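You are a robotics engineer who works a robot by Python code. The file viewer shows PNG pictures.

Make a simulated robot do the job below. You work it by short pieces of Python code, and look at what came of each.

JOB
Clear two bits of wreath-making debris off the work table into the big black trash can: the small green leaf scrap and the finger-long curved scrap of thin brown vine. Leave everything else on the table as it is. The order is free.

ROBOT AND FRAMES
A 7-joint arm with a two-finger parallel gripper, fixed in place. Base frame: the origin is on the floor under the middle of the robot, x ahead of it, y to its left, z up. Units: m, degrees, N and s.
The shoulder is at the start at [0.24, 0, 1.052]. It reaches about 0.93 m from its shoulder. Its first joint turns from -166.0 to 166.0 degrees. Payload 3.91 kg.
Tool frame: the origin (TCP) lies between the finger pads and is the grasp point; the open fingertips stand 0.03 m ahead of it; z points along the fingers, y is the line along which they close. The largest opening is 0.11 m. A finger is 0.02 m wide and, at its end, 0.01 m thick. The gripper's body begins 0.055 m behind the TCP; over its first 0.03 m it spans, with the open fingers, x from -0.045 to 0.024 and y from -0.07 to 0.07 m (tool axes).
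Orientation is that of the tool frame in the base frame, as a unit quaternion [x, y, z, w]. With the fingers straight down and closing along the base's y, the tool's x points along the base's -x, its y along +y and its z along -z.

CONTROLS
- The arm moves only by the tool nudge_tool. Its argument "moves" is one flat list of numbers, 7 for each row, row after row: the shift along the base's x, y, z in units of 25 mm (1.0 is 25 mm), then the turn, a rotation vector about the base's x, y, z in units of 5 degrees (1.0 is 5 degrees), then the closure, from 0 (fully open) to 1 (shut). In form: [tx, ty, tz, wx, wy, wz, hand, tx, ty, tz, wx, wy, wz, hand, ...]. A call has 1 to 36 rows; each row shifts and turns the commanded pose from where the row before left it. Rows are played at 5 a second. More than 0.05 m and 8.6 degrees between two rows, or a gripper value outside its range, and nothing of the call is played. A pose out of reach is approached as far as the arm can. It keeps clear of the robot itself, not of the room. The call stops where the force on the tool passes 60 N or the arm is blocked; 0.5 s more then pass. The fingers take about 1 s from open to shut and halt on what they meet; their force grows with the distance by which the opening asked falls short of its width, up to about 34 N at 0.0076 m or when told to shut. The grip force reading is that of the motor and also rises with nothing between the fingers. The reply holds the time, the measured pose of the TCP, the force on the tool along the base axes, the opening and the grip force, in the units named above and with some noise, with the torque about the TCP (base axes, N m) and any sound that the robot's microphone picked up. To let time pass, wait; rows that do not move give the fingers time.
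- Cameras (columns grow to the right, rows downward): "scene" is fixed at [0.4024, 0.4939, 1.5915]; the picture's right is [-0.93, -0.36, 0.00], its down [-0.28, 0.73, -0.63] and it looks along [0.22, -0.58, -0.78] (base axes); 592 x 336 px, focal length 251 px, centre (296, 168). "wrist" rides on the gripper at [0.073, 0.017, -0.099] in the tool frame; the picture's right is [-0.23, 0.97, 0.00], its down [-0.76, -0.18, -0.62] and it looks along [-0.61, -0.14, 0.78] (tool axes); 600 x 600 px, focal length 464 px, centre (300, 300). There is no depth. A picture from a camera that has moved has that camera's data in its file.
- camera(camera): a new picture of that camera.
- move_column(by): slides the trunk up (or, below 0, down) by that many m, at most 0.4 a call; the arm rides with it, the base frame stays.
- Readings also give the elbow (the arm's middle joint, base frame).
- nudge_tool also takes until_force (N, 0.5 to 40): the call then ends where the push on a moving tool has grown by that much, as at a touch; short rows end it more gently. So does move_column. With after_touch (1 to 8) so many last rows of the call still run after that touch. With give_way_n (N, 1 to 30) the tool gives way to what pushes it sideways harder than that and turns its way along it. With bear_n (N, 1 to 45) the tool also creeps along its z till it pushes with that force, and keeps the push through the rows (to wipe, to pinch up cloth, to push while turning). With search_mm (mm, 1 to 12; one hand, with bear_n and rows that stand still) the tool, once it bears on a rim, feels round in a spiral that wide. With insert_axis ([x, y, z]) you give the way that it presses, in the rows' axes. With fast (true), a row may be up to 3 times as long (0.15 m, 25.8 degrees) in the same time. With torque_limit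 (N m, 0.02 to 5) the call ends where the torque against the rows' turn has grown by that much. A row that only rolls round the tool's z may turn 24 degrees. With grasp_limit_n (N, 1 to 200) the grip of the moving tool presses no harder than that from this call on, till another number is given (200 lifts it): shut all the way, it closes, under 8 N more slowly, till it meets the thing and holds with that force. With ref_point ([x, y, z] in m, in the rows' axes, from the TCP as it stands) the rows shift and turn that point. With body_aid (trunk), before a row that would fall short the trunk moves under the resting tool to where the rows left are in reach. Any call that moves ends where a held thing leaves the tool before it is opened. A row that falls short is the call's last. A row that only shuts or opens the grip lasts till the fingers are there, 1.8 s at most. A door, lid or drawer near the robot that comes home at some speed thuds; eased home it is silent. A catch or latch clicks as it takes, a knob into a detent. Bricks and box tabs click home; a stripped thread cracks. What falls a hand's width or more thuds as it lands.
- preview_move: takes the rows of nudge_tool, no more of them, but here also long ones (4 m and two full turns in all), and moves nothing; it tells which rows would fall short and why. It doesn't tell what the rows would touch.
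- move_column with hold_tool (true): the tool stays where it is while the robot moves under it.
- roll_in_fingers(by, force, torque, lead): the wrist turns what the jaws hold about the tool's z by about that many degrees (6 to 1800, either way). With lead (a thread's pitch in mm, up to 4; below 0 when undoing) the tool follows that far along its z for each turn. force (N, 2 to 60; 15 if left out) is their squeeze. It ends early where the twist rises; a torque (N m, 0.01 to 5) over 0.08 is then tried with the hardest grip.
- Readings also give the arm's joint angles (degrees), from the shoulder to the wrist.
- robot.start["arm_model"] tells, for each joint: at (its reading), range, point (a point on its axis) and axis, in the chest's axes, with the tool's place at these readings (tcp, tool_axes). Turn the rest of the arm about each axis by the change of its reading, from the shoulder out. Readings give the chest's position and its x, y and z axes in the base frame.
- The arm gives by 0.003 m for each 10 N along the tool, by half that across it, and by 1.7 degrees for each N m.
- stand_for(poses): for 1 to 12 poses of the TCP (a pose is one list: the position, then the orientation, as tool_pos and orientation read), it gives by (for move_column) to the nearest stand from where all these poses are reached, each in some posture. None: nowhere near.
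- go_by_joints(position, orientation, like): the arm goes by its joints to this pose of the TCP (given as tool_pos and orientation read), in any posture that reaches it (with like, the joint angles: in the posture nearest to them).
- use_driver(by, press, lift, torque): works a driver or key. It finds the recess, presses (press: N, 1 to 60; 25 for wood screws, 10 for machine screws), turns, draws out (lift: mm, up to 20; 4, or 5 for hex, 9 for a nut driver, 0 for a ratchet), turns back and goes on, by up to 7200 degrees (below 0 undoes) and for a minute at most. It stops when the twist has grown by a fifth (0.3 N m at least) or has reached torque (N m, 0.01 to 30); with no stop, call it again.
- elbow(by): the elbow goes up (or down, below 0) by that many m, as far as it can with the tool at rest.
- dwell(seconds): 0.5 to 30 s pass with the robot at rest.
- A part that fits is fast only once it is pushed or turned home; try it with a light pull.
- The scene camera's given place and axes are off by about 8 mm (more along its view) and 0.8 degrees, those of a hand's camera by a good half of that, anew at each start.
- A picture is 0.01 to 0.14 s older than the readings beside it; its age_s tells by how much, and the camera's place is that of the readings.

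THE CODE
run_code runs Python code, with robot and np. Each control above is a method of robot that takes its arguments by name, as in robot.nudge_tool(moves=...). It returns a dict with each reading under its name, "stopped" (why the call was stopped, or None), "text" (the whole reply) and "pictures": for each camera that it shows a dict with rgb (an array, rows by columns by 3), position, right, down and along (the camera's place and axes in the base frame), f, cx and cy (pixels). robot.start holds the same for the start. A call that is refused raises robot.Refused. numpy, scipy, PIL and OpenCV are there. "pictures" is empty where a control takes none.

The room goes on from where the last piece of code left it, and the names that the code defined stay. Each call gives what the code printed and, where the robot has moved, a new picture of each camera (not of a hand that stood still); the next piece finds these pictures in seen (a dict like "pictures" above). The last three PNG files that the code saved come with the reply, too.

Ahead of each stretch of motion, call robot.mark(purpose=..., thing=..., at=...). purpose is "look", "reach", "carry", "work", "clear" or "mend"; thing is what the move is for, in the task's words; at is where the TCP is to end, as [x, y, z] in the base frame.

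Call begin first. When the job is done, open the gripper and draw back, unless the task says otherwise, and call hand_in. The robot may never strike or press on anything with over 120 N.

Request:
begin()

```text
The code runs in /workdir/runs/start0.
clock: 0.0
tool_pos: [0.3646, -0.288, 1.1972]
orientation: [-0.001, 1.0, 0.001, 0.0]
ft_force: [0.0, 0.3, -0.6]
ft_torque: [0.03, 0.0, 0.01]
finger_gap: 0.1099
grip_force: 0.0
joint angles: [1.4, 115.4, 47.5, 110.0, 47.4, 115.2, 48.6]
elbow: [0.5523, -0.0353, 1.2281]
trunk travel left (down, up): [-0.567, 0.116]
chest position: [0.1404, 0.0003, 1.0517]
chest axes: [[1.0, 0.0, 0.0], [0.0, 1.0, 0.0], [0.0, 0.0, 1.0]]
at 0 s; pictures: scene, wrist
```

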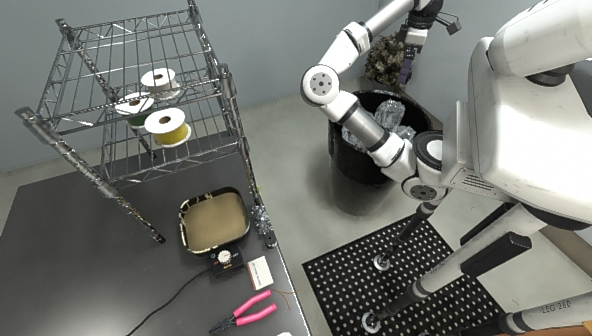

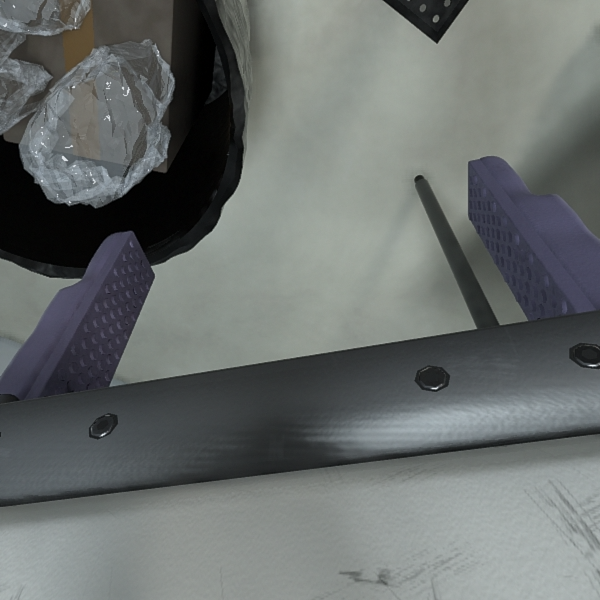

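```python
from PIL import Image
import json
s=robot.start
print({k:v for k,v in s.items() if k not in('pictures',)})
for k,p in s['pictures'].items():
    print(k,{a:b for a,b in p.items() if a!='rgb'})
im=Image.fromarray(s['pictures']['scene']['rgb'])
im.resize((592*3,336*3),Image.LANCZOS).save('a.png')
im.crop((170,190,350,336)).resize((180*7,146*7),Image.BICUBIC).save('b.png')
```

```text
{'stopped': None, 'text': 'clock: 0.0\ntool_pos: [0.3646, -0.288, 1.1972]\norientation: [-0.001, 1.0, 0.001, 0.0]\nft_force: [0.0, 0.3, -0.6]\nft_torque: [0.03, 0.0, 0.01]\nfinger_gap: 0.1099\ngrip_force: 0.0\njoint angles: [1.4, 115.4, 47.5, 110.0, 47.4, 115.2, 48.6]\nelbow: [0.5523, -0.0353, 1.2281]\ntrunk travel left (down, up): [-0.567, 0.116]\nchest position: [0.1404, 0.0003, 1.0517]\nchest axes: [[1.0, 0.0, 0.0], [0.0, 1.0, 0.0], [0.0, 0.0, 1.0]]', 'clock': 0.0, 'tool_pos': [0.3646, -0.288, 1.1972], 'orientation': [-0.001, 1.0, 0.001, 0.0], 'ft_force': [0.0, 0.3, -0.6], 'ft_torque': [0.03, 0.0, 0.01], 'finger_gap': 0.1099, 'grip_force': 0.0, 'joint angles': [1.4, 115.4, 47.5, 110.0, 47.4, 115.2, 48.6], 'elbow': [0.5523, -0.0353, 1.2281], 'trunk travel left (down, up)': [-0.567, 0.116], 'chest position': [0.1404, 0.0003, 1.0517], 'chest axes': [[1.0, 0.0, 0.0], [0.0, 1.0, 0.0], [0.0, 0.0, 1.0]], 'arm_model': {'at': [1.41, 115.44, 47.55, 110.01, 47.45, 115.16, 48.64], 'range': [[-164.0, 164.0], [-66.0, 124.0], [-147.0, 147.0], [2.0, 147.0], [-164.0, 164.0], [-115.0, 115.0], [-172.0, 172.0]], 'point': [[0.1, 0.0, 0.1], [0.1, 0.0, 0.0], [0.1975, -0.0024, 0.0464], [0.4141, -0.0337, 0.1761], [0.3714, -0.1215, 0.2468], [0.225, -0.2877, 0.351], [0.225, -0.2877, 0.281]], 'axis': [[0.0, 0.0, -1.0], [-0.0245, -0.9997, 0.0], [0.9028, -0.0221, 0.4295], [0.3003, -0.6825, -0.6663], [-0.5982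, -0.6788, 0.4258], [0.7504, -0.661, 0.0003], [-0.0002, -0.0007, -1.0]], 'slides': [False, False, False, False, False, False, False], 'tcp': [0.2249, -0.2878, 0.146], 'tool_axes': [[-1.0, 0.0004, 0.0002], [0.0004, 1.0, -0.0007], [-0.0002, -0.0007, -1.0]]}}
scene {'position': array([0.4024, 0.4939, 1.5915]), 'right': array([-0.9336, -0.3584,  0.    ]), 'down': array([-0.2795,  0.728 , -0.626 ]), 'along': array([ 0.2244, -0.5844, -0.7798]), 'f': 250.7, 'cx': 296.0, 'cy': 168.0, 'age_s': 0.098}
wrist {'position': array([ 0.2919, -0.2693,  1.2951]), 'right': array([ 2.273e-01,  9.739e-01, -3.000e-04]), 'down': array([ 0.7613, -0.1775,  0.6237]), 'along': array([ 0.6074, -0.1419, -0.7817]), 'f': 464.1, 'cx': 300.0, 'cy': 300.0, 'age_s': 0.027}
at 0 s; pictures: a.png, b.png
```

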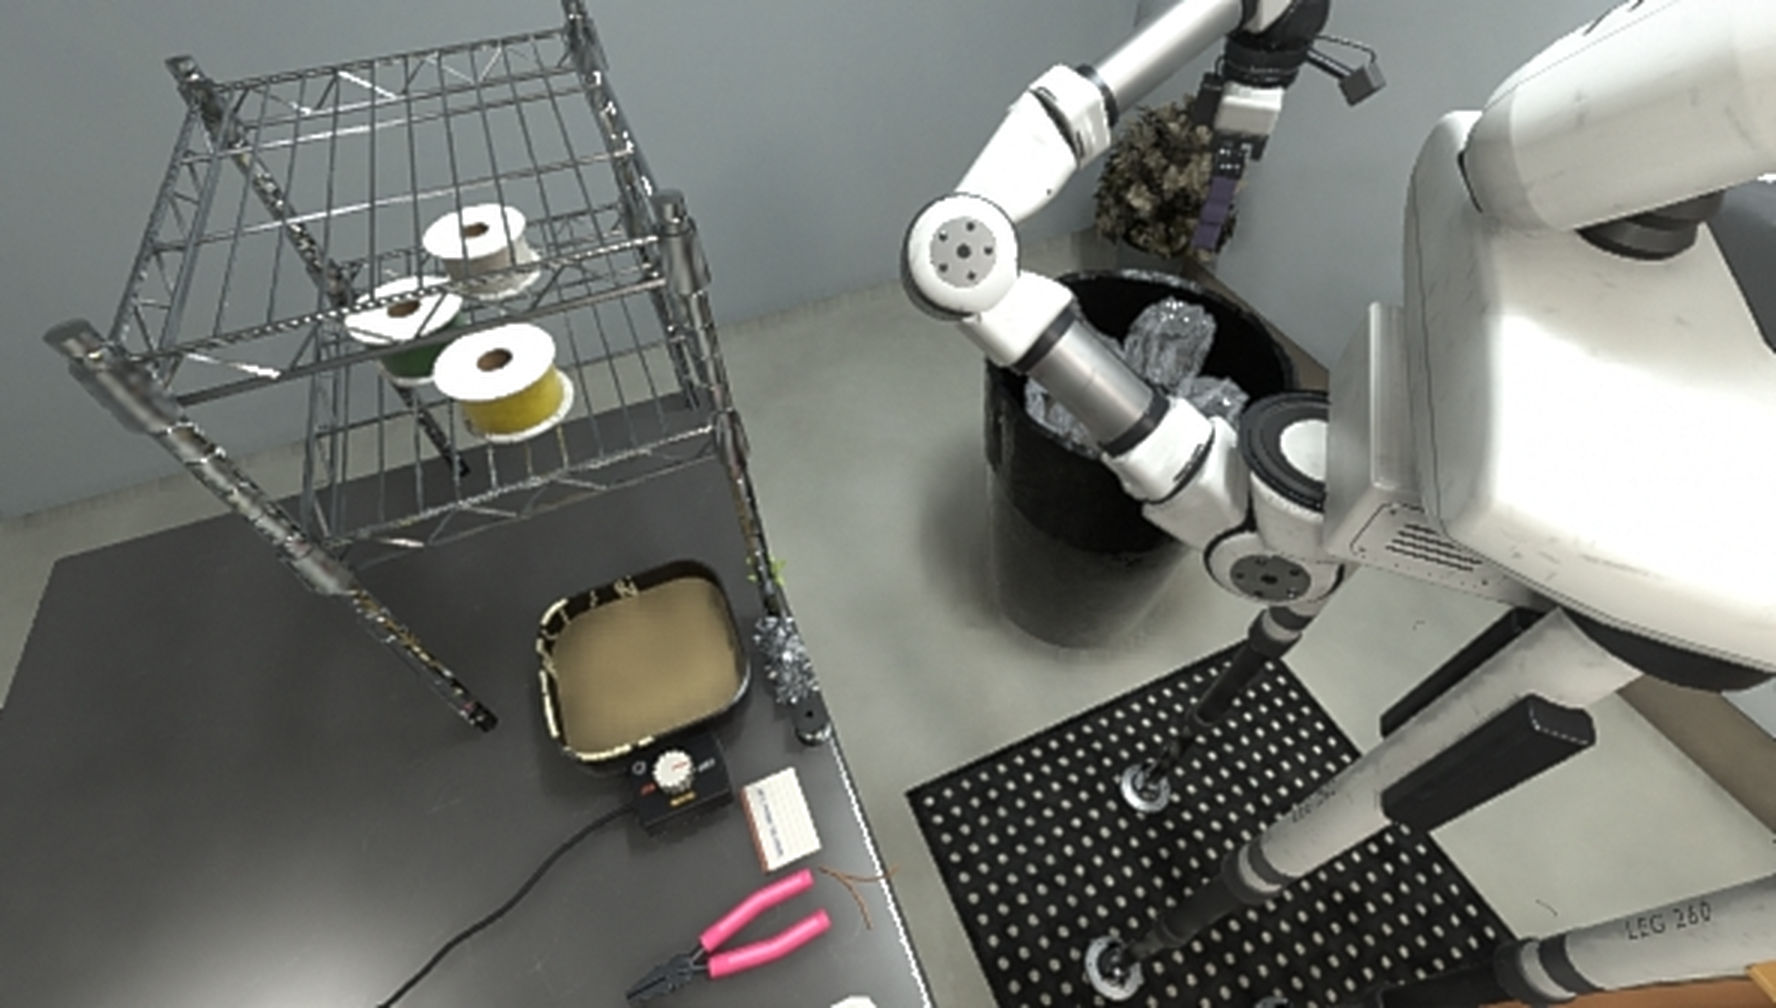

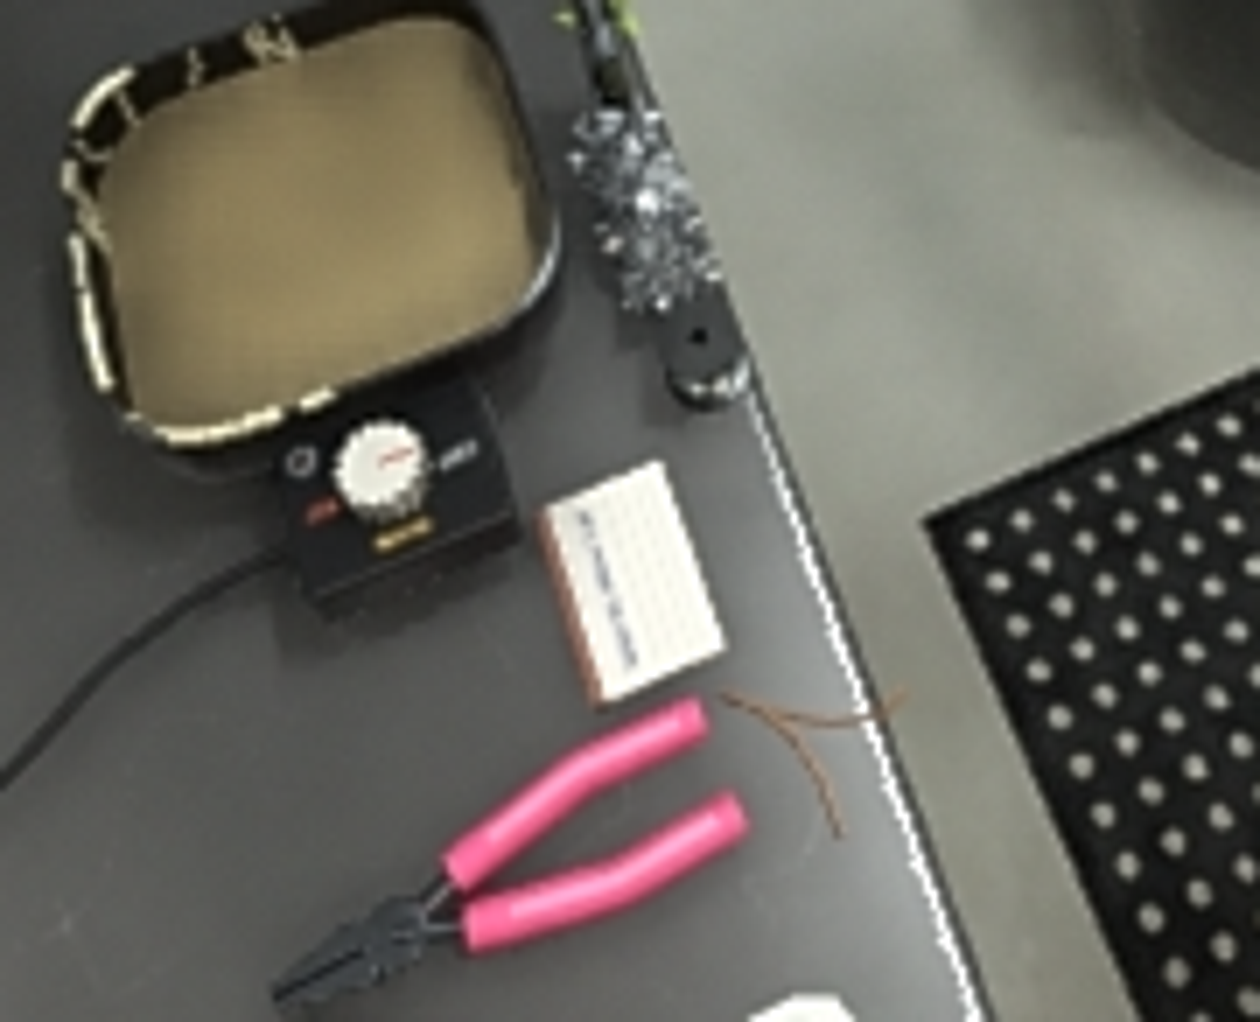

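```python
def ray(p,u,v):
    d=np.array(p['along'])+np.array(p['right'])*(u-p['cx'])/p['f']+np.array(p['down'])*(v-p['cy'])/p['f']
    return np.array(p['position']),d/np.linalg.norm(d)
def onz(p,u,v,z):
    o,d=ray(p,u,v); return o+d*(z-o[2])/d[2]
def proj(p,X):
    r=np.array(X)-p['position']; a=r@p['along']
    return np.array([p['cx']+p['f']*(r@p['right'])/a,p['cy']+p['f']*(r@p['down'])/a])
np.set_printoptions(precision=4,suppress=True)
ims=[robot.camera(camera='scene')['pictures']['scene'] for i in range(6)]
S=ims[0]
avg=np.mean([i['rgb'].astype(float) for i in ims],0)
im=Image.fromarray(avg.clip(0,255).astype('uint8'))
S0=dict(S); S0['rgb']=np.array(im)
im.crop((220,150,300,260)).resize((80*10,110*10),Image.BICUBIC).save('a.png')
im.crop((300,40,460,230)).resize((160*6,190*6),Image.BICUBIC).save('b.png')
for z in (0.7,0.75,0.8,0.85,0.9):
    print(z,'vine',onz(S,283,293,z),'leaf',onz(S,256,191,z),'edge',onz(S,277,245,z),onz(S,310,335,z),'corner',onz(S,19,187,z),'post',onz(S,162,240,z),onz(S,155,158,z),onz(S,258,203,z))
```

```text
0.7 vine [0.5114 0.3283 0.7   ] leaf [0.7727 0.0036 0.7   ] edge [0.5944 0.1879 0.7   ] [0.392  0.4049 0.7   ] corner [1.7331 0.3503 0.7   ] post [0.9999 0.3232 0.7   ] [1.3007 0.0075 0.7   ] [0.7385 0.0535 0.7   ]
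0.75 vine [0.5052 0.3376 0.75  ] leaf [0.7519 0.0311 0.75  ] edge [0.5836 0.2051 0.75  ] [0.3926 0.4099 0.75  ] corner [1.6584 0.3584 0.75  ] post [0.9664 0.3328 0.75  ] [1.2504 0.0347 0.75  ] [0.7196 0.0782 0.75  ]
0.8 vine [0.4991 0.3469 0.8   ] leaf [0.7311 0.0586 0.8   ] edge [0.5728 0.2222 0.8   ] [0.3932 0.4149 0.8   ] corner [1.5838 0.3664 0.8   ] post [0.9329 0.3423 0.8   ] [1.2   0.062 0.8  ] [0.7008 0.1029 0.8   ]
0.85 vine [0.493  0.3562 0.85  ] leaf [0.7104 0.0861 0.85  ] edge [0.5621 0.2394 0.85  ] [0.3938 0.4199 0.85  ] corner [1.5092 0.3745 0.85  ] post [0.8994 0.3519 0.85  ] [1.1496 0.0893 0.85  ] [0.6819 0.1276 0.85  ]
0.9 vine [0.4869 0.3654 0.9   ] leaf [0.6896 0.1136 0.9   ] edge [0.5513 0.2566 0.9   ] [0.3944 0.4249 0.9   ] corner [1.4345 0.3825 0.9   ] post [0.8659 0.3615 0.9   ] [1.0992 0.1166 0.9   ] [0.6631 0.1523 0.9   ]
at 0 s; pictures: a.png, b.png
```

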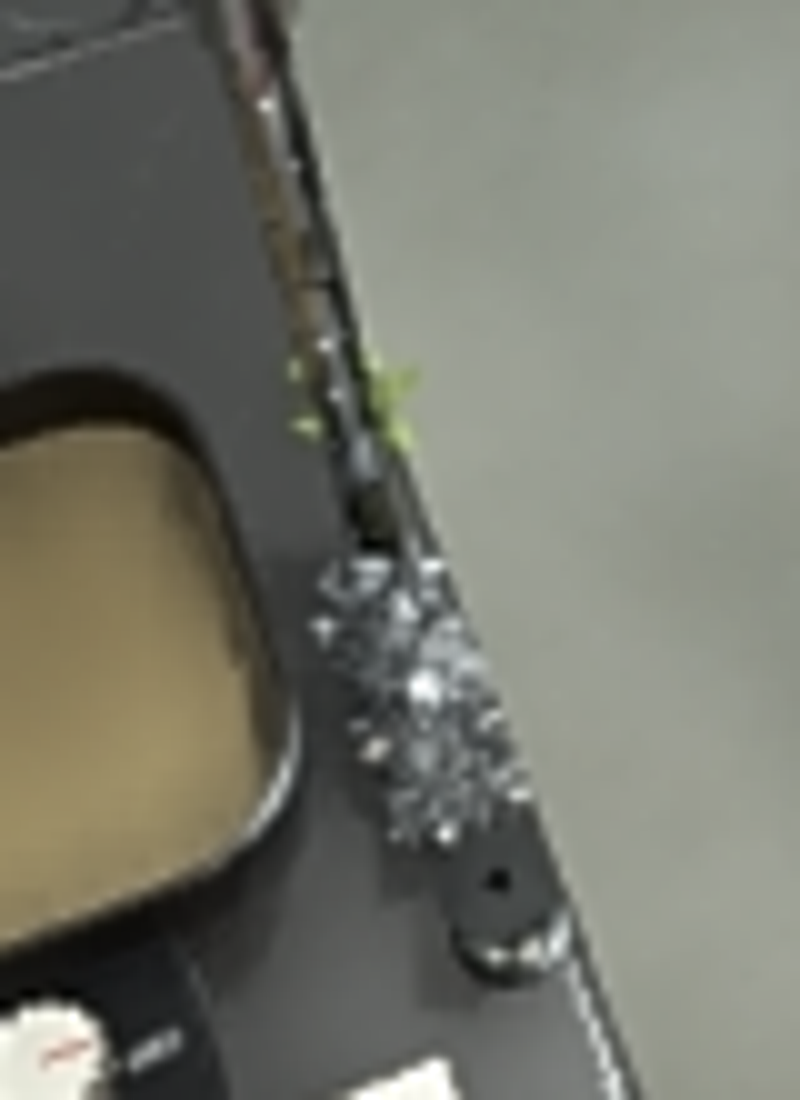

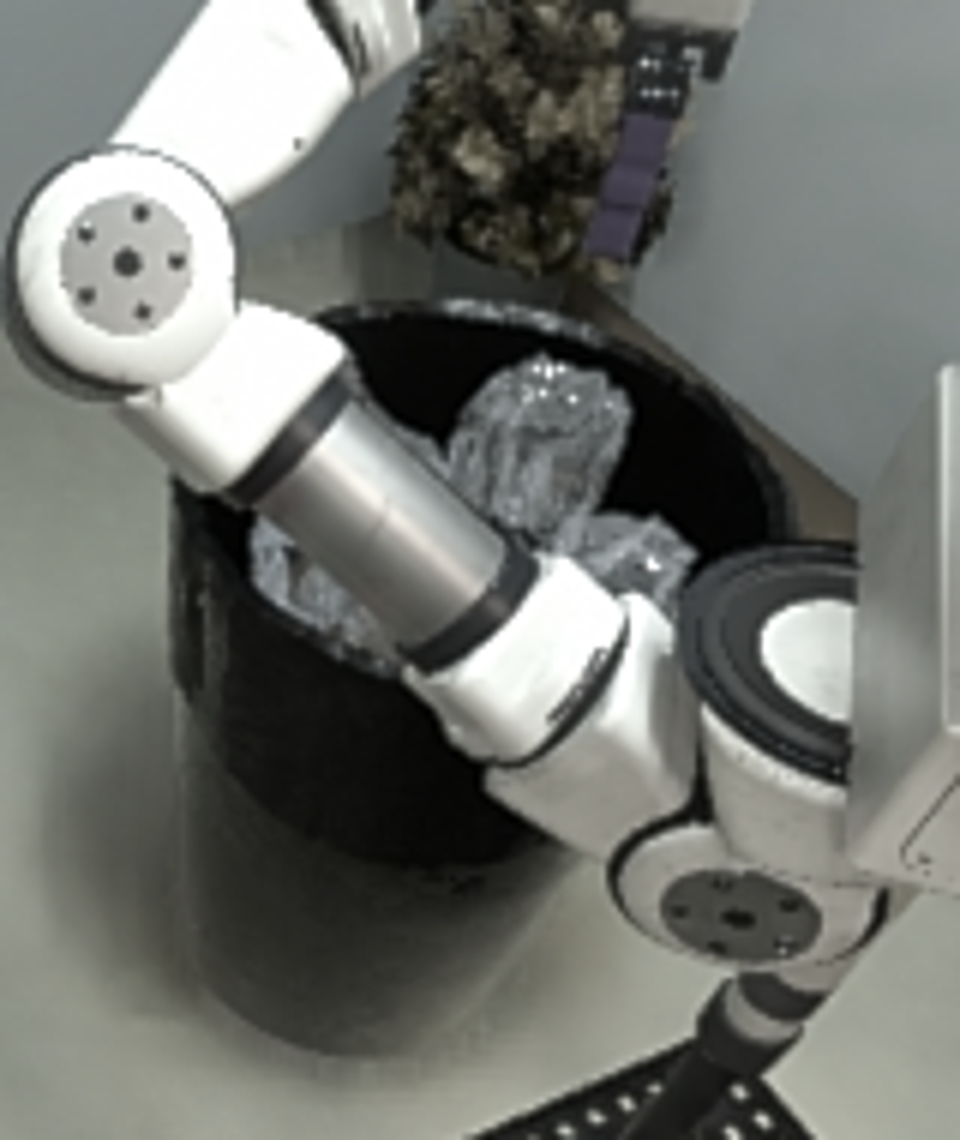

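```python
from scipy.optimize import least_squares
W0=robot.start['pictures']['wrist']
wp=[(0,261),(60,278),(160,263),(215,226),(243,150),(241,80),(212,0)]
sp=[(355,93),(380,89.7),(400,93.7),(420,105.8),(432.5,126.7),(328.7,121.7),(355,151.5)]
def res(x):
    r=[]
    for P,pts in((W0,wp),(S,sp)):
        for u,v in pts:
            q=onz(P,u,v,x[2]); r.append(np.hypot(q[0]-x[0],q[1]-x[1])-x[3])
    return r
f=least_squares(res,[0.4,-0.6,0.6,0.25]); print(f.x,np.array(f.fun))
def height(p,base,u,v):
    o,d=ray(p,u,v); t=((base[:2]-o[:2])@d[:2])/(d[:2]@d[:2]); q=o+t*d; return q
for z in (0.75,0.8,0.85,0.9):
    A=onz(S,257.5,203,z);B=onz(S,162,240,z);C=onz(S,155,158,z)
    print(z,'A',A,'B',B,'C',C,'D',A+C-B,np.linalg.norm(A-B),np.linalg.norm(B-C))
    print('  tops',height(S,A,222,66),height(S,B,22,112),height(S,C,60,22))
    print('  shelf',height(S,A,244,152),height(S,B,112,194),height(S,C,114,99))
    print('  pliers',np.linalg.norm(onz(S,209,332,z)-onz(S,273,299,z)),'vine',np.linalg.norm(onz(S,273,289,z)-onz(S,299,289,z)))
im.crop((150,0,290,220)).resize((140*6,220*6),Image.BICUBIC).save('a.png')
```

```text
[ 0.3585 -0.6335  0.712   0.2742] [-0.0068  0.0018  0.0032  0.0104  0.0021 -0.0033 -0.0124 -0.017   0.0042
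  0.0124  0.0032 -0.0057 -0.0012  0.009 ]
0.75 A [0.7214 0.0788 0.75  ] B [0.9664 0.3328 0.75  ] C [1.2504 0.0347 0.75  ] D [ 1.0054 -0.2192  0.75  ] 0.3528283704523729 0.4116424076587086
  tops [0.7274 0.0836 1.3134] [0.9684 0.3401 1.3144] [1.2544 0.0424 1.3121]
  shelf [0.7252 0.0818 1.0436] [0.9674 0.3362 1.0496] [1.2524 0.0385 1.0641]
  pliers 0.19489412320122276 vine 0.08066472892256239
0.8 A [0.7025 0.1035 0.8   ] B [0.9329 0.3423 0.8   ] C [1.2   0.062 0.8  ] D [ 0.9696 -0.1768  0.8   ] 0.3318641179002415 0.38718355990715136
  tops [0.7081 0.108  1.3299] [0.9348 0.3492 1.3309] [1.2038 0.0692 1.3287]
  shelf [0.706  0.1063 1.0762] [0.9338 0.3455 1.0818] [1.2019 0.0656 1.0954]
  pliers 0.1833139613948518 vine 0.07587181573643281
0.85 A [0.6835 0.1282 0.85  ] B [0.8994 0.3519 0.85  ] C [1.1496 0.0893 0.85  ] D [ 0.9337 -0.1344  0.85  ] 0.31089986534811 0.362724712155594
  tops [0.6888 0.1323 1.3465] [0.9011 0.3583 1.3473] [1.1531 0.096  1.3453]
  shelf [0.6868 0.1308 1.1087] [0.9002 0.3549 1.114 ] [1.1514 0.0926 1.1268]
  pliers 0.1717337995884809 vine 0.07107890255030314
0.9 A [0.6645 0.1528 0.9   ] B [0.8659 0.3615 0.9   ] C [1.0992 0.1166 0.9   ] D [ 0.8979 -0.0921  0.9   ] 0.28993561279597846 0.3382658644040369
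  tops [0.6695 0.1567 1.363 ] [0.8675 0.3675 1.3638] [1.1025 0.1228 1.3619]
  shelf [0.6676 0.1553 1.1413] [0.8666 0.3643 1.1462] [1.1009 0.1197 1.1581]
  pliers 0.16015363778211 vine 0.06628598936417349
at 0 s; pictures: a.png
```

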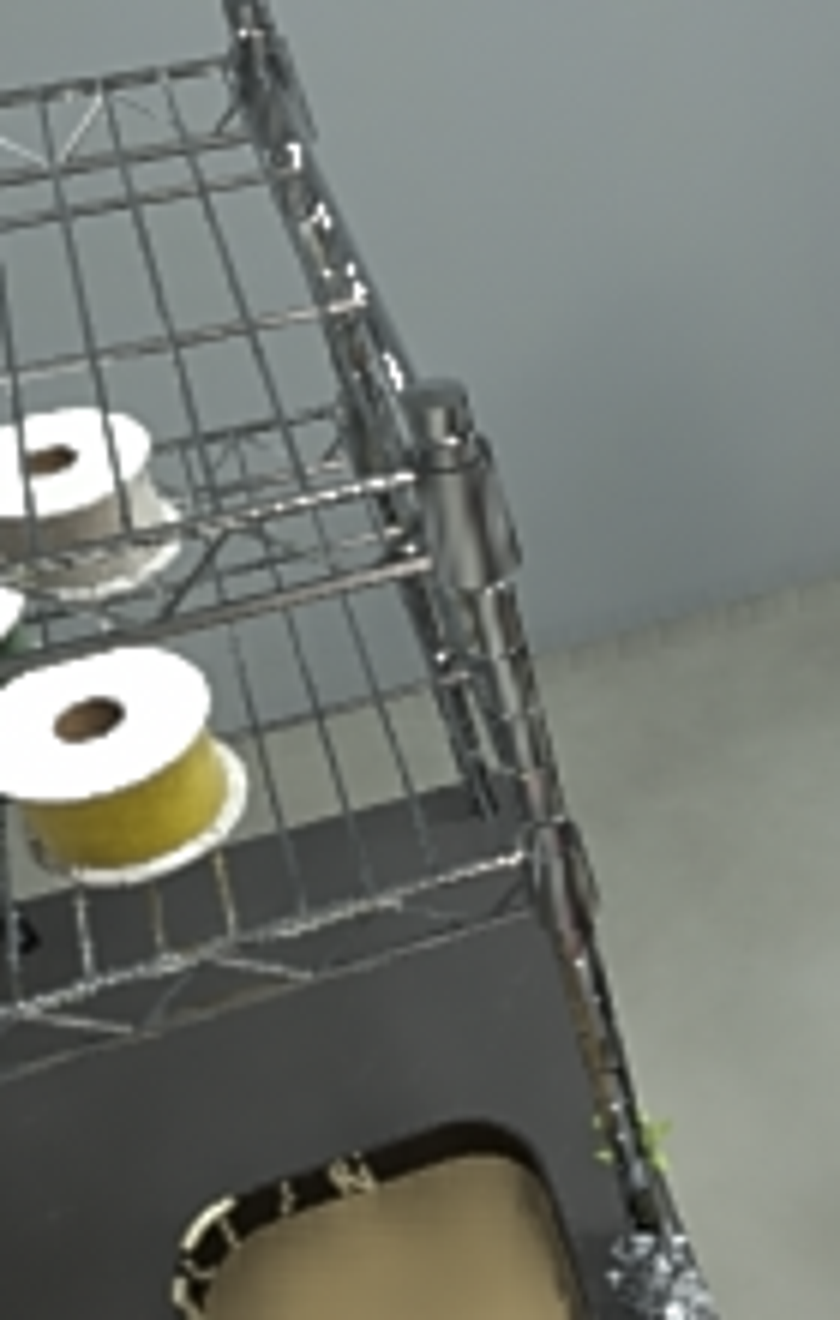

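```python
from scipy.spatial.transform import Rotation as R, Slerp
from scipy.interpolate import CubicSpline, PchipInterpolator
AM=robot.start['arm_model']
def fk(q,chest=(0.1404,0.0003,1.0517)):
    pts=np.array(AM['point']+[AM['tcp']],float); ax=np.array(AM['axis'],float); T=np.array(AM['tool_axes']).T
    for i in range(7):
        r=R.from_rotvec(ax[i]/np.linalg.norm(ax[i])*np.radians(q[i]-AM['at'][i]))
        pts[i+1:]=pts[i]+r.apply(pts[i+1:]-pts[i])
        if i<6: ax[i+1:]=r.apply(ax[i+1:])
        T=r.as_matrix()@T
    return pts+np.array(chest),T
def rows_from(poses,hands):
    rows=[]
    for (p0,r0),(p1,r1),h in zip(poses[:-1],poses[1:],hands):
        rows+=list((np.array(p1)-p0)/0.025)+list(np.degrees((r1*r0.inv()).as_rotvec())/5)+[h]
    return [float(x) for x in rows]
cur=robot.start
def pose(c): return np.array(c['tool_pos']),R.from_quat(c['orientation'])
Rd=R.from_quat([0,1,0,0])
P=[pose(cur),(np.array([0.48,-0.15,1.15]),Rd),(np.array([0.51,0.0,1.11]),Rd),(np.array([0.50,0.18,1.07]),Rd),(np.array([0.49,0.35,1.0]),Rd),(np.array([0.49,0.35,0.8]),Rd)]
for n in range(2,7):
    r=robot.preview_move(moves=rows_from(P[:n],[0]*9)); print(r)
```

```text
{'stopped': None, 'text': 'every row is in reach', 'every row is in reach': '', 'pictures': {}}
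{'stopped': None, 'text': 'every row is in reach', 'every row is in reach': '', 'pictures': {}}
{'stopped': None, 'text': 'every row is in reach', 'every row is in reach': '', 'pictures': {}}
{'stopped': None, 'text': 'every row is in reach', 'every row is in reach': '', 'pictures': {}}
{'stopped': None, 'text': 'would fall short: row 5 (row 5: joint 6, 7 at its end (1 is at the shoulder); short by 0.19 m and 1.0 degrees; another posture of the arm reaches the last pose; with body_aid the robot looks for a place from which the rows are in reach)', 'would fall short': 'row 5 (row 5: joint 6, 7 at its end (1 is at the shoulder); short by 0.19 m and 1.0 degrees; another posture of the arm reaches the last pose; with body_aid the robot looks for a place from which the rows are in reach)', 'pictures': {}}
at 0 s; pictures: scene, wrist
```

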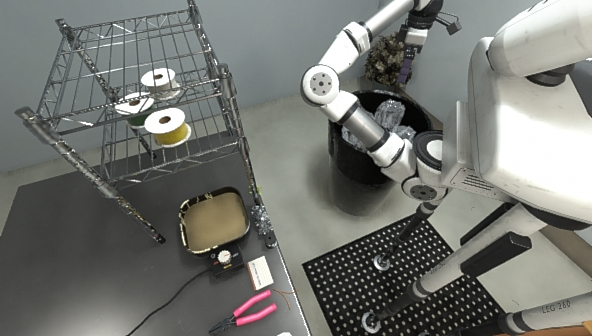

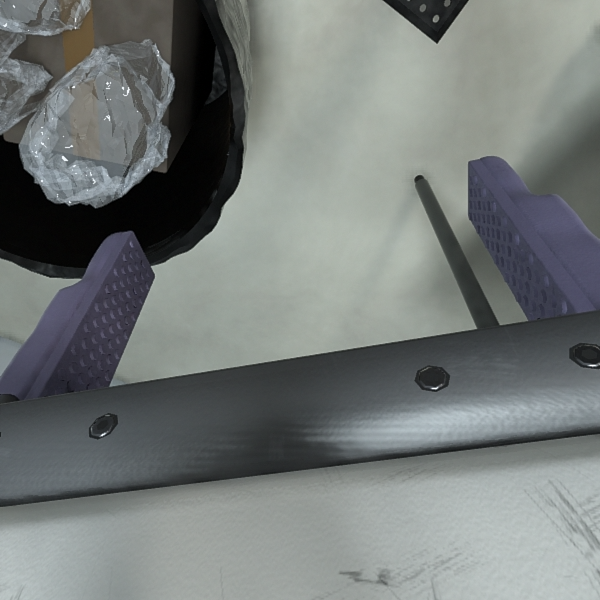

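```python
RG=np.array(AM['range'])
_P0=np.array(AM['point']+[AM['tcp']],float); _A0=np.array(AM['axis'],float); _A0/=np.linalg.norm(_A0,axis=1)[:,None]; _T0=np.array(AM['tool_axes']).T
def rod(a,t):
    K=np.array([[0,-a[2],a[1]],[a[2],0,-a[0]],[-a[1],a[0],0]]); return np.eye(3)+np.sin(t)*K+(1-np.cos(t))*K@K
def fk(q,cz=1.0517):
    pts=_P0.copy(); ax=_A0.copy(); T=_T0.copy()
    for i in range(7):
        M=rod(ax[i],np.radians(q[i]-AM['at'][i]))
        pts[i+1:]=pts[i]+(pts[i+1:]-pts[i])@M.T
        ax[i+1:]=ax[i+1:]@M.T; T=M@T
    return pts+np.array([0.1404,0.0003,cz]),T,ax
def ik(p,r,q0,cz=1.0517,it=100,center=0.0):
    q=np.array(q0,float); Rm=r.as_matrix()
    for k in range(it):
        pts,T,ax=fk(q,cz)
        e=np.r_[p-pts[7],0.3*R.from_matrix(Rm@T.T).as_rotvec()]
        if np.linalg.norm(e)<2e-4 and k>2: break
        J=np.vstack([np.cross(ax,pts[7]-pts[:7]).T,0.3*ax.T])
        w=np.ones(7)
        for _ in range(3):
            Jw=J*w; dq=Jw.T@np.linalg.solve(Jw@Jw.T+1e-4*np.eye(6),e)
            bad=((q>=RG[:,1]-1e-6)&(dq>0))|((q<=RG[:,0]+1e-6)&(dq<0))
            if not bad.any(): break
            w[bad]=0
        dq=np.degrees(dq); m=np.abs(dq).max()
        if m>15: dq*=15/m
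        q=np.clip(q+dq,RG[:,0],RG[:,1])
    return q,np.linalg.norm(e)
rng=np.random.default_rng(0)
def fam(p,r,cz=1.0517,n=60):
    out=[]
    for i in range(n):
        q,e=ik(np.array(p),r,rng.uniform(RG[:,0],RG[:,1]),cz)
        if e<1e-3: out.append(q)
    out.sort(key=lambda q:q[2])
    return out
def yaw(a): return R.from_euler('z',a,degrees=True)*Rd
for q in fam([0.5,0.35,0.83],yaw(0)): print(q.round(0),fk(q)[0][3].round(2))
print()
q=np.array(cur['joint angles'])
for (p0,r0),(p1,r1) in zip(P[:-1],P[1:]):
    for t in np.linspace(0,1,6)[1:]:
        q,e=ik(p0+(p1-p0)*t,Rd,q)
    print(p1,q.round(0),fk(q)[0][3].round(2),round(e,4))
```

```text
[  -4.  124. -118.  117.  114.  -53.  105.] [0.54 0.05 1.24]
[  -4.  124. -118.  117.  -66.   53.  -75.] [0.55 0.05 1.24]
[  -3.  122. -116.  117.  -68.   55.  -74.] [0.55 0.05 1.23]
[  -3.  122. -116.  117.  112.  -55.  106.] [0.55 0.05 1.23]
[  -2.  120. -114.  117.  -70.   57.  -73.] [0.56 0.04 1.22]
[   0.  114. -109.  117.  105.  -63.  109.] [0.57 0.03 1.19]
[   1.  113. -108.  117.  104.  -64.  109.] [0.58 0.03 1.18]
[   1.  111. -107.  117.  -77.   66.  -70.] [0.58 0.03 1.17]
[  71.  -63. -105.  117.  -71. -115.   -0.] [0.17 0.32 0.89]
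[  70.  -66. -103.  117.  -73. -112.   -1.] [0.16 0.32 0.91]
[   4.  103. -101.  117.   97.  -75.  111.] [0.59 0.01 1.13]
[  5.  97. -97. 117.  93. -81. 112.] [0.6  0.01 1.09]
[   5.   76.  -84.  117. -100.  102.  -69.] [0.59 0.01 0.97]
[   3.   68.  -79.  117. -105.  109.  -71.] [0.58 0.01 0.92]
[   2.   64.  -75.  117.   72. -114.  107.] [0.57 0.02 0.9 ]
[   2.   64.  -75.  117. -109.  114.  -73.] [0.57 0.02 0.9 ]
[-109.   62.   74.  117.  -70. -115.   -0.] [0.17 0.32 0.89]
[-109.   64.   76.  117.  -72. -113.   -1.] [0.16 0.32 0.9 ]
[-111.   74.   83.  117.  -79. -103.   -4.] [0.15 0.34 0.96]
[-112.   81.   87.  117.  -83.  -96.   -5.] [0.14 0.34 1.  ]
[-104.  121.  115.  117. -111.  -56.    0.] [0.19 0.32 1.22]

[ 0.48 -0.15  1.15] [-33. 107.  45. 121.  48. 115.  75.] [0.54 0.16 1.18] 0.0
[0.51 0.   1.11] [-64. 101.  46. 128.  51. 115. 102.] [0.42 0.3  1.14] 0.0
[0.5  0.18 1.07] [-96.  96.  53. 127.  61. 115. 141.] [0.23 0.36 1.11] 0.0
[0.49 0.35 1.  ] [-107.   87.   64.  113.   82.  115.  172.] [0.16 0.35 1.05] 0.0044
[0.49 0.35 0.8 ] [-115.   88.   95.  119.   96.   86.  172.] [0.12 0.34 1.03] 0.0233
at 0 s; pictures: none, as the robot has not moved
```

```python
CAMP=np.array([0.073,0.017,-0.099])
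_r0=pose(robot.start)[1]
CAMAX={k:_r0.inv().apply(W0[k]) for k in('right','down','along')}
def camat(p,r):
    d={k:r.apply(v) for k,v in CAMAX.items()}; d.update(position=np.array(p)+r.apply(CAMP),f=464.1,cx=300,cy=300); return d
def path(wps,hands,step=0.04,astep=6.5,minrows=3):
    ps=np.array([w[0] for w in wps],float); rs=R.concatenate([w[1] for w in wps])
    d=[max(np.linalg.norm(ps[i+1]-ps[i])/step,np.degrees((rs[i+1]*rs[i].inv()).magnitude())/astep,1e-3) for i in range(len(ps)-1)]
    s=np.r_[0,np.cumsum(d)]
    sp=CubicSpline(s,ps,bc_type='natural'); sl=Slerp(s,rs)
    n=max(minrows,int(np.ceil(s[-1]+2)))
    w=np.minimum(1,np.minimum(np.arange(1,n+1),np.arange(n,0,-1))/3.0); t=np.r_[0,np.cumsum(w)]/w.sum()*s[-1]; t[-1]=s[-1]
    poses=[(sp(x),sl(x)) for x in t]; h=np.interp(t[1:],s,hands)
    return poses,h
def sim(poses,q,cz=1.0517,show=True):
    q=np.array(q,float); out=[]
    for p,r in poses[1:]:
        q,e=ik(p,r,q,cz); out.append(q)
        if show: print(p.round(3),q.round(0),fk(q,cz)[0][3].round(2),round(e,4))
    return out
cmd=pose(cur)
w1=(np.array([0.505,-0.03,1.12]),yaw(22))
for z in(0.75,0.8,0.85,0.9,0.95): print(z,proj(camat(*w1),onz(S,256,191,z)))
poses,h=path([cmd,(np.array([0.455,-0.17,1.16]),yaw(11)),w1],[0,0,0])
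sim(poses,cur['joint angles'])
rows=rows_from(poses,h)
pv=robot.preview_move(moves=rows)['text'];print(pv)
print(robot.preview_move(moves=rows+rows_from([w1,(np.array([0.5,0.16,1.07]),yaw(22)),(np.array([0.48,0.34,1.0]),yaw(22)),(np.array([0.5,0.35,0.8]),yaw(22))],[0,0,0]))['text'])
if pv.startswith('every'):
    robot.mark(purpose='reach',thing='scrap of thin brown vine',at=[0.50,0.35,0.85])
    cur=robot.nudge_tool(moves=rows); print(cur['text']); cmd=poses[-1]
```

```text
0.75 [319.5823 270.6499]
0.8 [348.3052 284.3022]
0.85 [383.022  300.8036]
0.9 [425.8277 321.1497]
0.95 [479.9221 346.8614]
[ 0.373 -0.279  1.194] [ -1. 115.  47. 111.  47. 115.  49.] [ 0.56 -0.02  1.23] 0.0
[ 0.39  -0.26   1.188] [ -6. 114.  46. 113.  47. 115.  50.] [0.56 0.01 1.22] 0.0
[ 0.414 -0.231  1.179] [-13. 112.  45. 116.  46. 115.  52.] [0.56 0.05 1.21] 0.0
[ 0.436 -0.201  1.169] [-20. 110.  44. 119.  46. 115.  55.] [0.56 0.09 1.2 ] 0.0
[ 0.455 -0.17   1.16 ] [-28. 109.  44. 121.  46. 115.  58.] [0.55 0.13 1.19] 0.0
[ 0.471 -0.137  1.15 ] [-35. 107.  43. 123.  47. 115.  61.] [0.53 0.18 1.18] 0.0
[ 0.484 -0.102  1.14 ] [-43. 105.  43. 125.  47. 115.  65.] [0.51 0.21 1.17] 0.0
[ 0.495 -0.066  1.13 ] [-51. 104.  44. 127.  48. 115.  69.] [0.48 0.25 1.16] 0.0
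[ 0.502 -0.042  1.123] [-56. 103.  44. 127.  49. 115.  72.] [0.46 0.27 1.16] 0.0
[ 0.505 -0.03   1.12 ] [-58. 102.  45. 128.  49. 115.  74.] [0.44 0.28 1.15] 0.0
every row is in reach
every row is in reach
clock: 2.5
tool_pos: [0.506, -0.031, 1.1205]
orientation: [-0.189, 0.982, -0.001, -0.001]
ft_force: [0.4, 0.2, -0.4]
ft_torque: [0.02, 0.02, -0.02]
finger_gap: 0.1099
grip_force: 0.1
joint angles: [-65.3, 109.5, 47.9, 127.2, 47.1, 107.4, 81.7]
elbow: [0.4016, 0.2892, 1.193]
joints allow a turn about the tool's z of: [90.0, -30.0]
trunk travel left (down, up): [-0.567, 0.116]
chest position: [0.1405, -0.0004, 1.0515]
chest axes: [[1.0, 0.0001, 0.0001], [-0.0001, 1.0, 0.0003], [-0.0001, -0.0003, 1.0]]
at 2 s; pictures: scene, wrist
```

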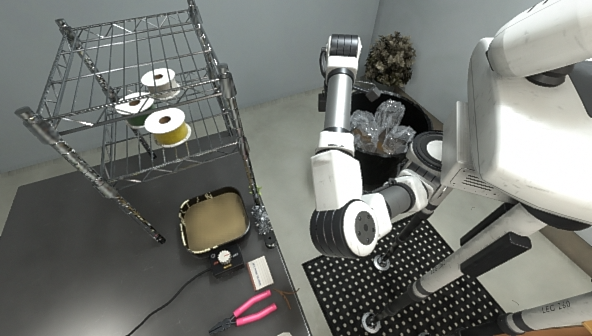

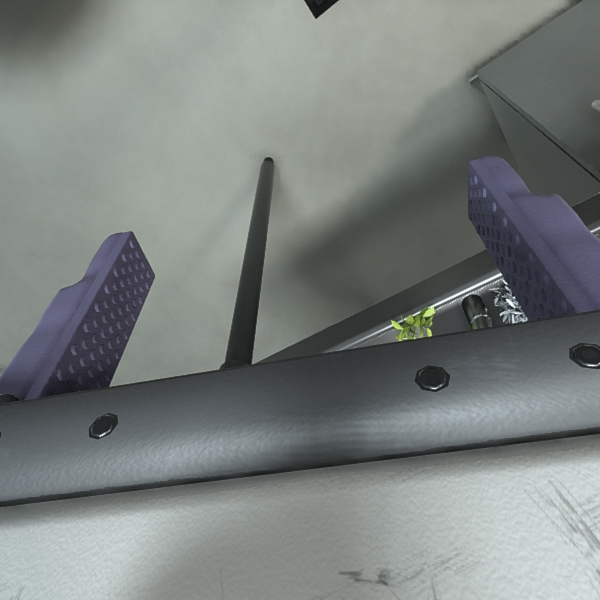

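```python
def snap(c,n=4):
    L=[robot.camera(camera=c)['pictures'][c] for i in range(n)]
    d=dict(L[-1]); d['rgb']=np.mean([i['rgb'].astype(float) for i in L],0).clip(0,255).astype('uint8')
    for k in('position','right','down','along'): d[k]=np.mean([i[k] for i in L],0)
    return d
def crop(p,box,k,name): Image.fromarray(p['rgb']).crop(box).resize(((box[2]-box[0])*k,(box[3]-box[1])*k),Image.BICUBIC).save(name)
def tri(*obs):
    A=np.zeros((3,3));b=np.zeros(3);rs=[]
    for p,u,v in obs:
        o,d=ray(p,u,v);M=np.eye(3)-np.outer(d,d);A+=M;b+=M@o;rs.append((o,M))
    X=np.linalg.solve(A,b); return X,[round(float(np.linalg.norm(M@(X-o))),4) for o,M in rs]
W1=snap('wrist');S1=snap('scene')
crop(W1,(370,260,540,360),7,'a.png'); crop(S1,(310,60,450,210),7,'b.png')
print('foot',tri((W1,473,304),(S,257.5,202.5)))
print('leaf',tri((W1,413,326),(S,256.5,190)))
```

```text
foot (array([0.6662, 0.1499, 0.8971]), [0.0003, 0.0003])
leaf (array([0.6949, 0.1055, 0.8969]), [0.0038, 0.0038])
at 2 s; pictures: a.png, b.png
```

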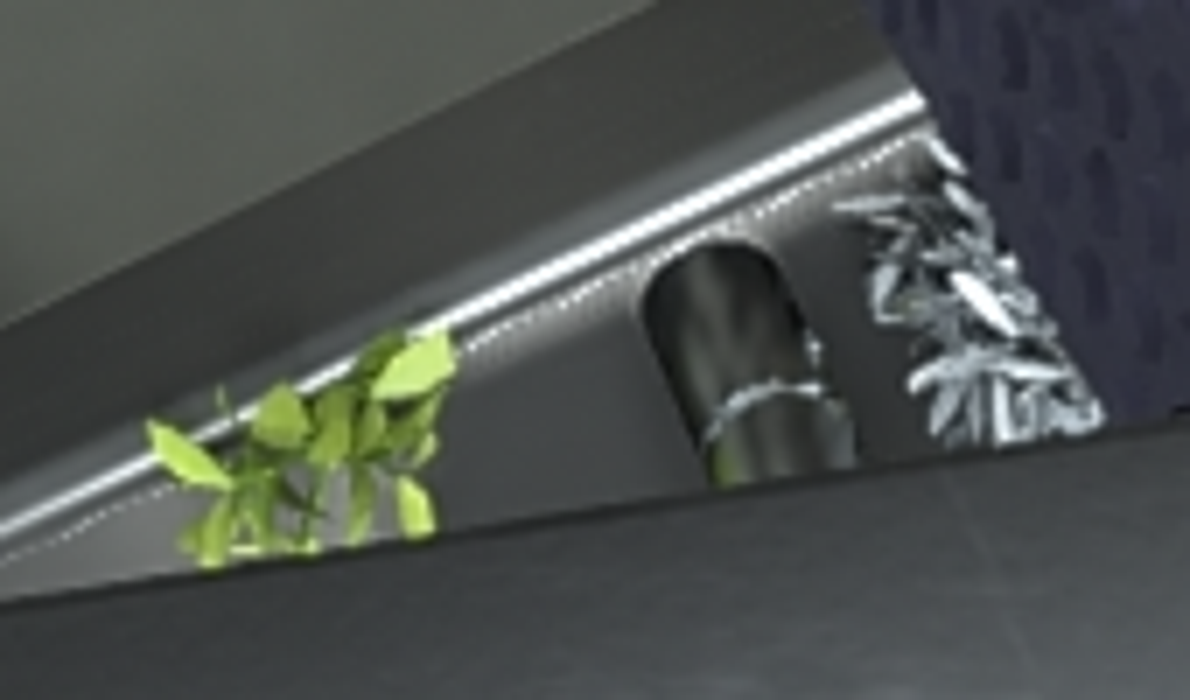

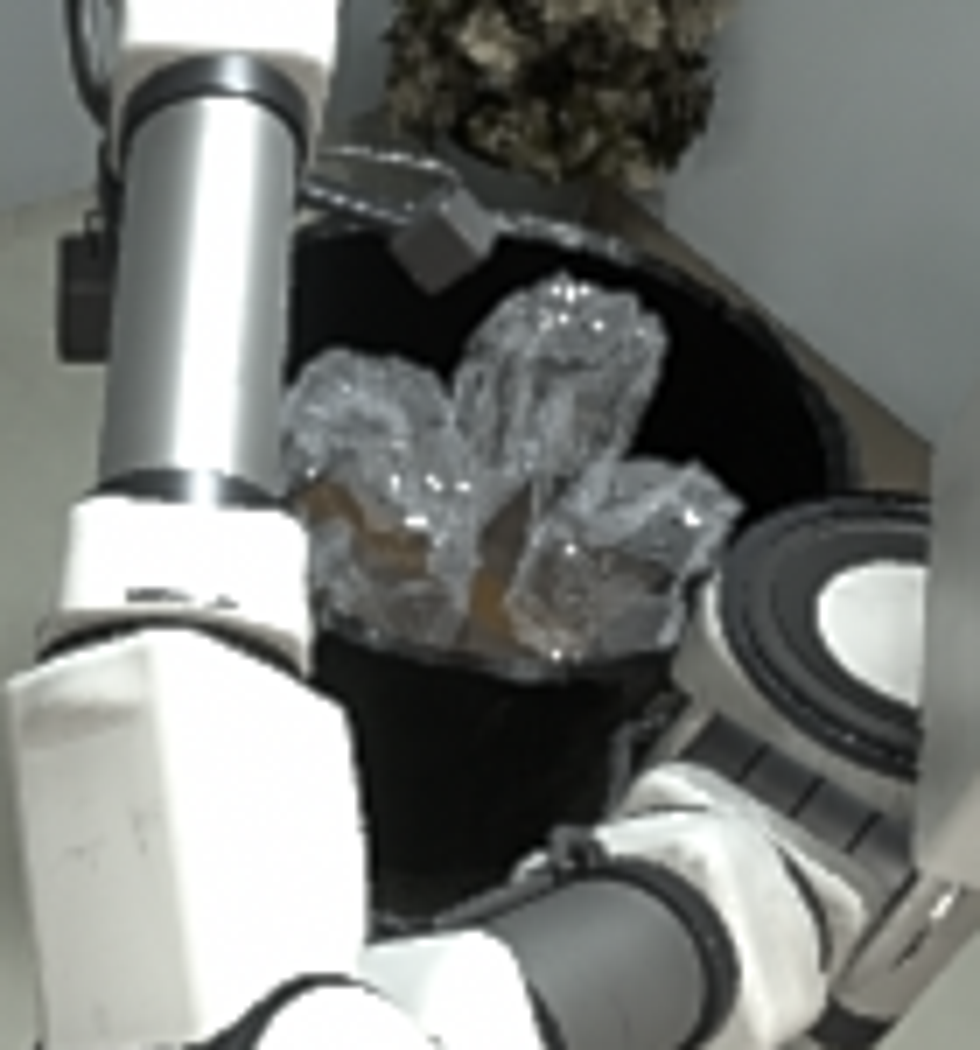

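```python
w2=(np.array([0.482,0.325,1.03]),yaw(22))
print(proj(camat(*w2),[0.487,0.365,0.9]))
poses,h=path([cmd,(np.array([0.495,0.15,1.085]),yaw(22)),w2],[0,0.1,0.3])
rows=rows_from(poses,h)
pv=robot.preview_move(moves=rows)['text'];print(pv)
if pv.startswith('every'):
    robot.mark(purpose='reach',thing='scrap of thin brown vine',at=[0.487,0.365,0.93])
    cur=robot.nudge_tool(moves=rows); print(cur['text']); cmd=poses[-1]
    W2=snap('wrist'); crop(W2,(200,0,600,300),3,'a.png')
```

```text
[378.7901 148.9828]
every row is in reach
clock: 5.3
tool_pos: [0.4818, 0.325, 1.0289]
orientation: [-0.189, 0.982, -0.002, 0.001]
ft_force: [0.1, 0.2, -0.3]
ft_torque: [0.0, -0.01, 0.01]
finger_gap: 0.0771
grip_force: 0.0
joint angles: [-113.2, 102.1, 68.7, 115.1, 69.3, 103.2, 151.5]
elbow: [0.1333, 0.3348, 1.1391]
joints allow a turn about the tool's z of: [20.0, -60.0]
trunk travel left (down, up): [-0.567, 0.116]
chest position: [0.1404, -0.0002, 1.052]
chest axes: [[1.0, 0.0, 0.0001], [0.0, 1.0, 0.0], [-0.0001, 0.0, 1.0]]
at 5 s; pictures: scene, wrist, a.png
```

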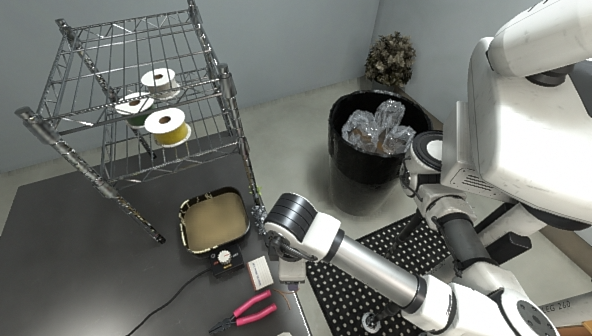

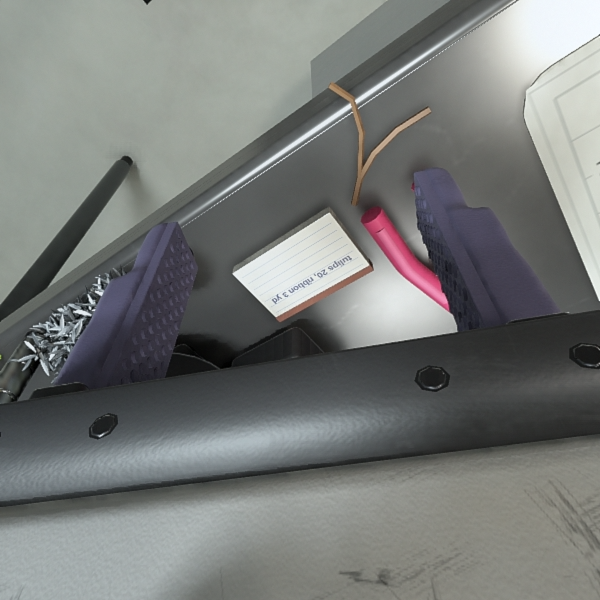

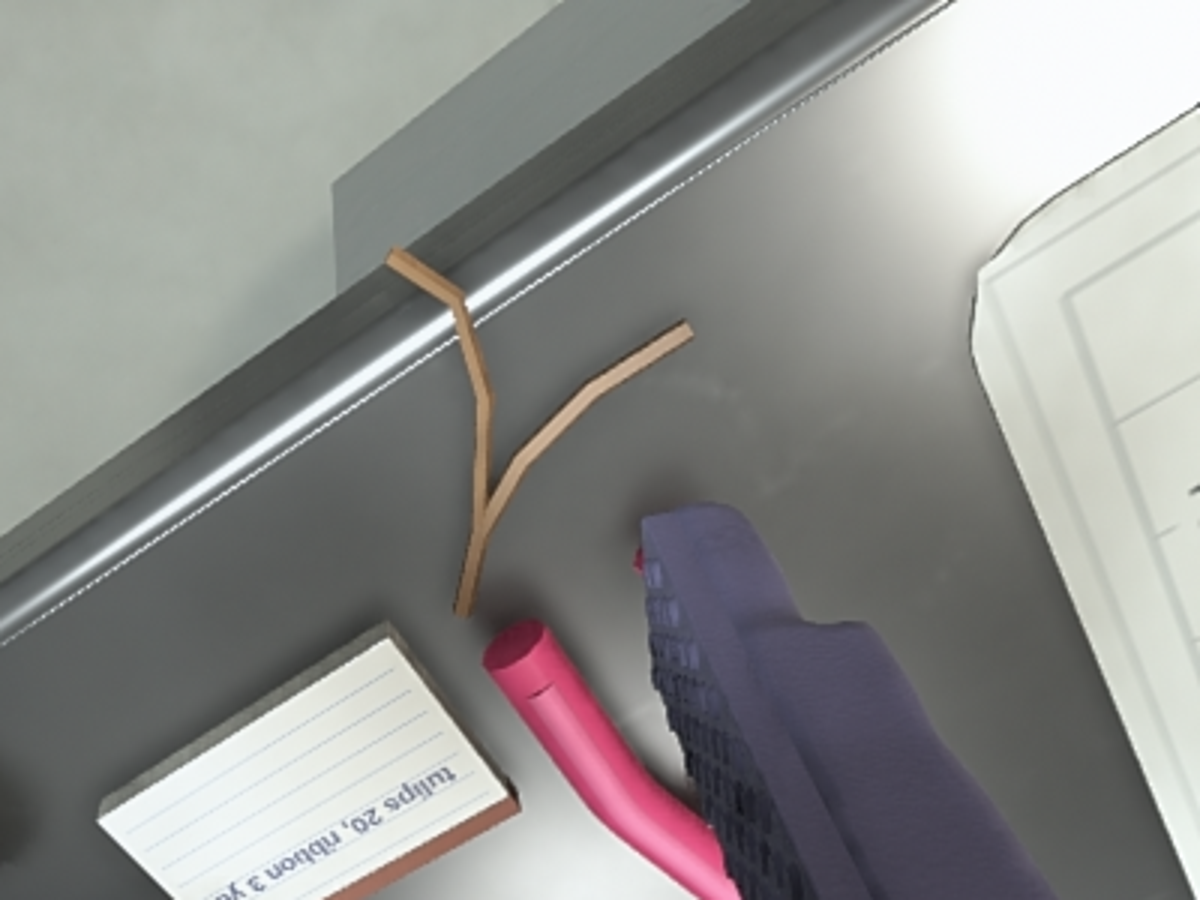

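```python
import cv2
S2=snap('scene')
def c2(x,y): return (200+x/3-0.33,y/3-0.33)
V2={'stem':c2(463,612),'fork':c2(483,522),'a1':c2(485,400),'a2':c2(458,300),'aend':c2(391,256),'b1':c2(522,460),'b2':c2(592,388),'bend':c2(688,328)}
VS={'stem':(170+722/7-.43,190+693/7-.43),'aend':(170+905/7-.43,190+690/7-.43),'bend':(170+840/7-.43,190+835/7-.43)}
for k in VS: print(k,tri((W2,*V2[k]),(S,*VS[k])))
print('pad',tri((W2,*c2(388,637)),(S,170+727/7-.43,190+650/7-.43)),tri((W2,*c2(98,820)),(S,170+660/7-.43,190+460/7-.43)))
for k in V2: print(k,onz(W2,*V2[k],0.9))
def ortho(p,c,z,half=0.07,n=900,marks=(),name='a.png',polys=()):
    # up = +x, left = +y
    g=np.linspace(half,-half,n); X,Y=np.meshgrid(c[0]+g,c[1]+g,indexing='ij')
    r=np.stack([X,Y,np.full_like(X,z)],-1)-p['position']; a=r@p['along']
    u=p['cx']+p['f']*(r@p['right'])/a; v=p['cy']+p['f']*(r@p['down'])/a
    o=cv2.remap(p['rgb'],u.astype('f'),v.astype('f'),cv2.INTER_CUBIC)
    px=lambda x,y:(int(round((c[1]+half-y)/(2*half)*(n-1))),int(round((c[0]+half-x)/(2*half)*(n-1))))
    for x in np.arange(np.ceil((c[0]-half)*100),(c[0]+half)*100)/100:
        cv2.putText(o,'%.2f'%x,(0,px(x,0)[1]),0,0.4,(255,255,0))
        for y in np.arange(np.ceil((c[1]-half)*100),(c[1]+half)*100)/100:
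            cv2.circle(o,px(x,y),1,(255,255,0),-1); cv2.putText(o,'%.2f'%y,(px(x,y)[0]-14,12),0,0.4,(255,255,0))
    for pl in polys: cv2.polylines(o,[np.array([px(q[0],q[1]) for q in pl])],True,(0,255,255),1)
    Image.fromarray(o).save(name)
def fingers(p,r,gap):
    return [[np.array(p)+r.apply([x,s*y,0.03]) for x,y in((-.01,gap/2),(.01,gap/2),(.01,gap/2+.01),(-.01,gap/2+.01))] for s in(1,-1)]
g=onz(W2,*c2(492,490),0.9)
ortho(W2,g,0.9,polys=fingers(g,yaw(10),0.03))
# fingertip check
o=W2['rgb'].copy(); o=cv2.resize(o,None,fx=2,fy=2,interpolation=cv2.INTER_CUBIC)
for pl in fingers(*pose(cur),cur['finger_gap']):
    cv2.polylines(o,[np.array([proj(W2,q)*2 for q in pl]).round().astype(int)],True,(0,255,255),1)
Image.fromarray(o[200:800,100:1100]).save('b.png')
crop(S2,(310,60,450,230),6,'c.png')
```

```text
stem (array([0.5177, 0.3632, 0.8959]), [0.0021, 0.0021])
aend (array([0.4569, 0.3387, 0.9006]), [0.0039, 0.0039])
bend (array([0.4627, 0.3894, 0.8902]), [0.0039, 0.0039])
pad (array([0.5211, 0.35  , 0.9027]), [0.0024, 0.0024]) (array([0.5722, 0.2983, 0.9029]), [0.0011, 0.0011])
stem [0.5175 0.3612 0.9   ]
fork [0.5003 0.3608 0.9   ]
a1 [0.4799 0.3563 0.9   ]
a2 [0.4654 0.3485 0.9   ]
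aend [0.4607 0.337  0.9   ]
b1 [0.4887 0.3647 0.9   ]
b2 [0.4753 0.3729 0.9   ]
bend [0.464  0.3852 0.9   ]
at 5 s; pictures: a.png, b.png, c.png
```

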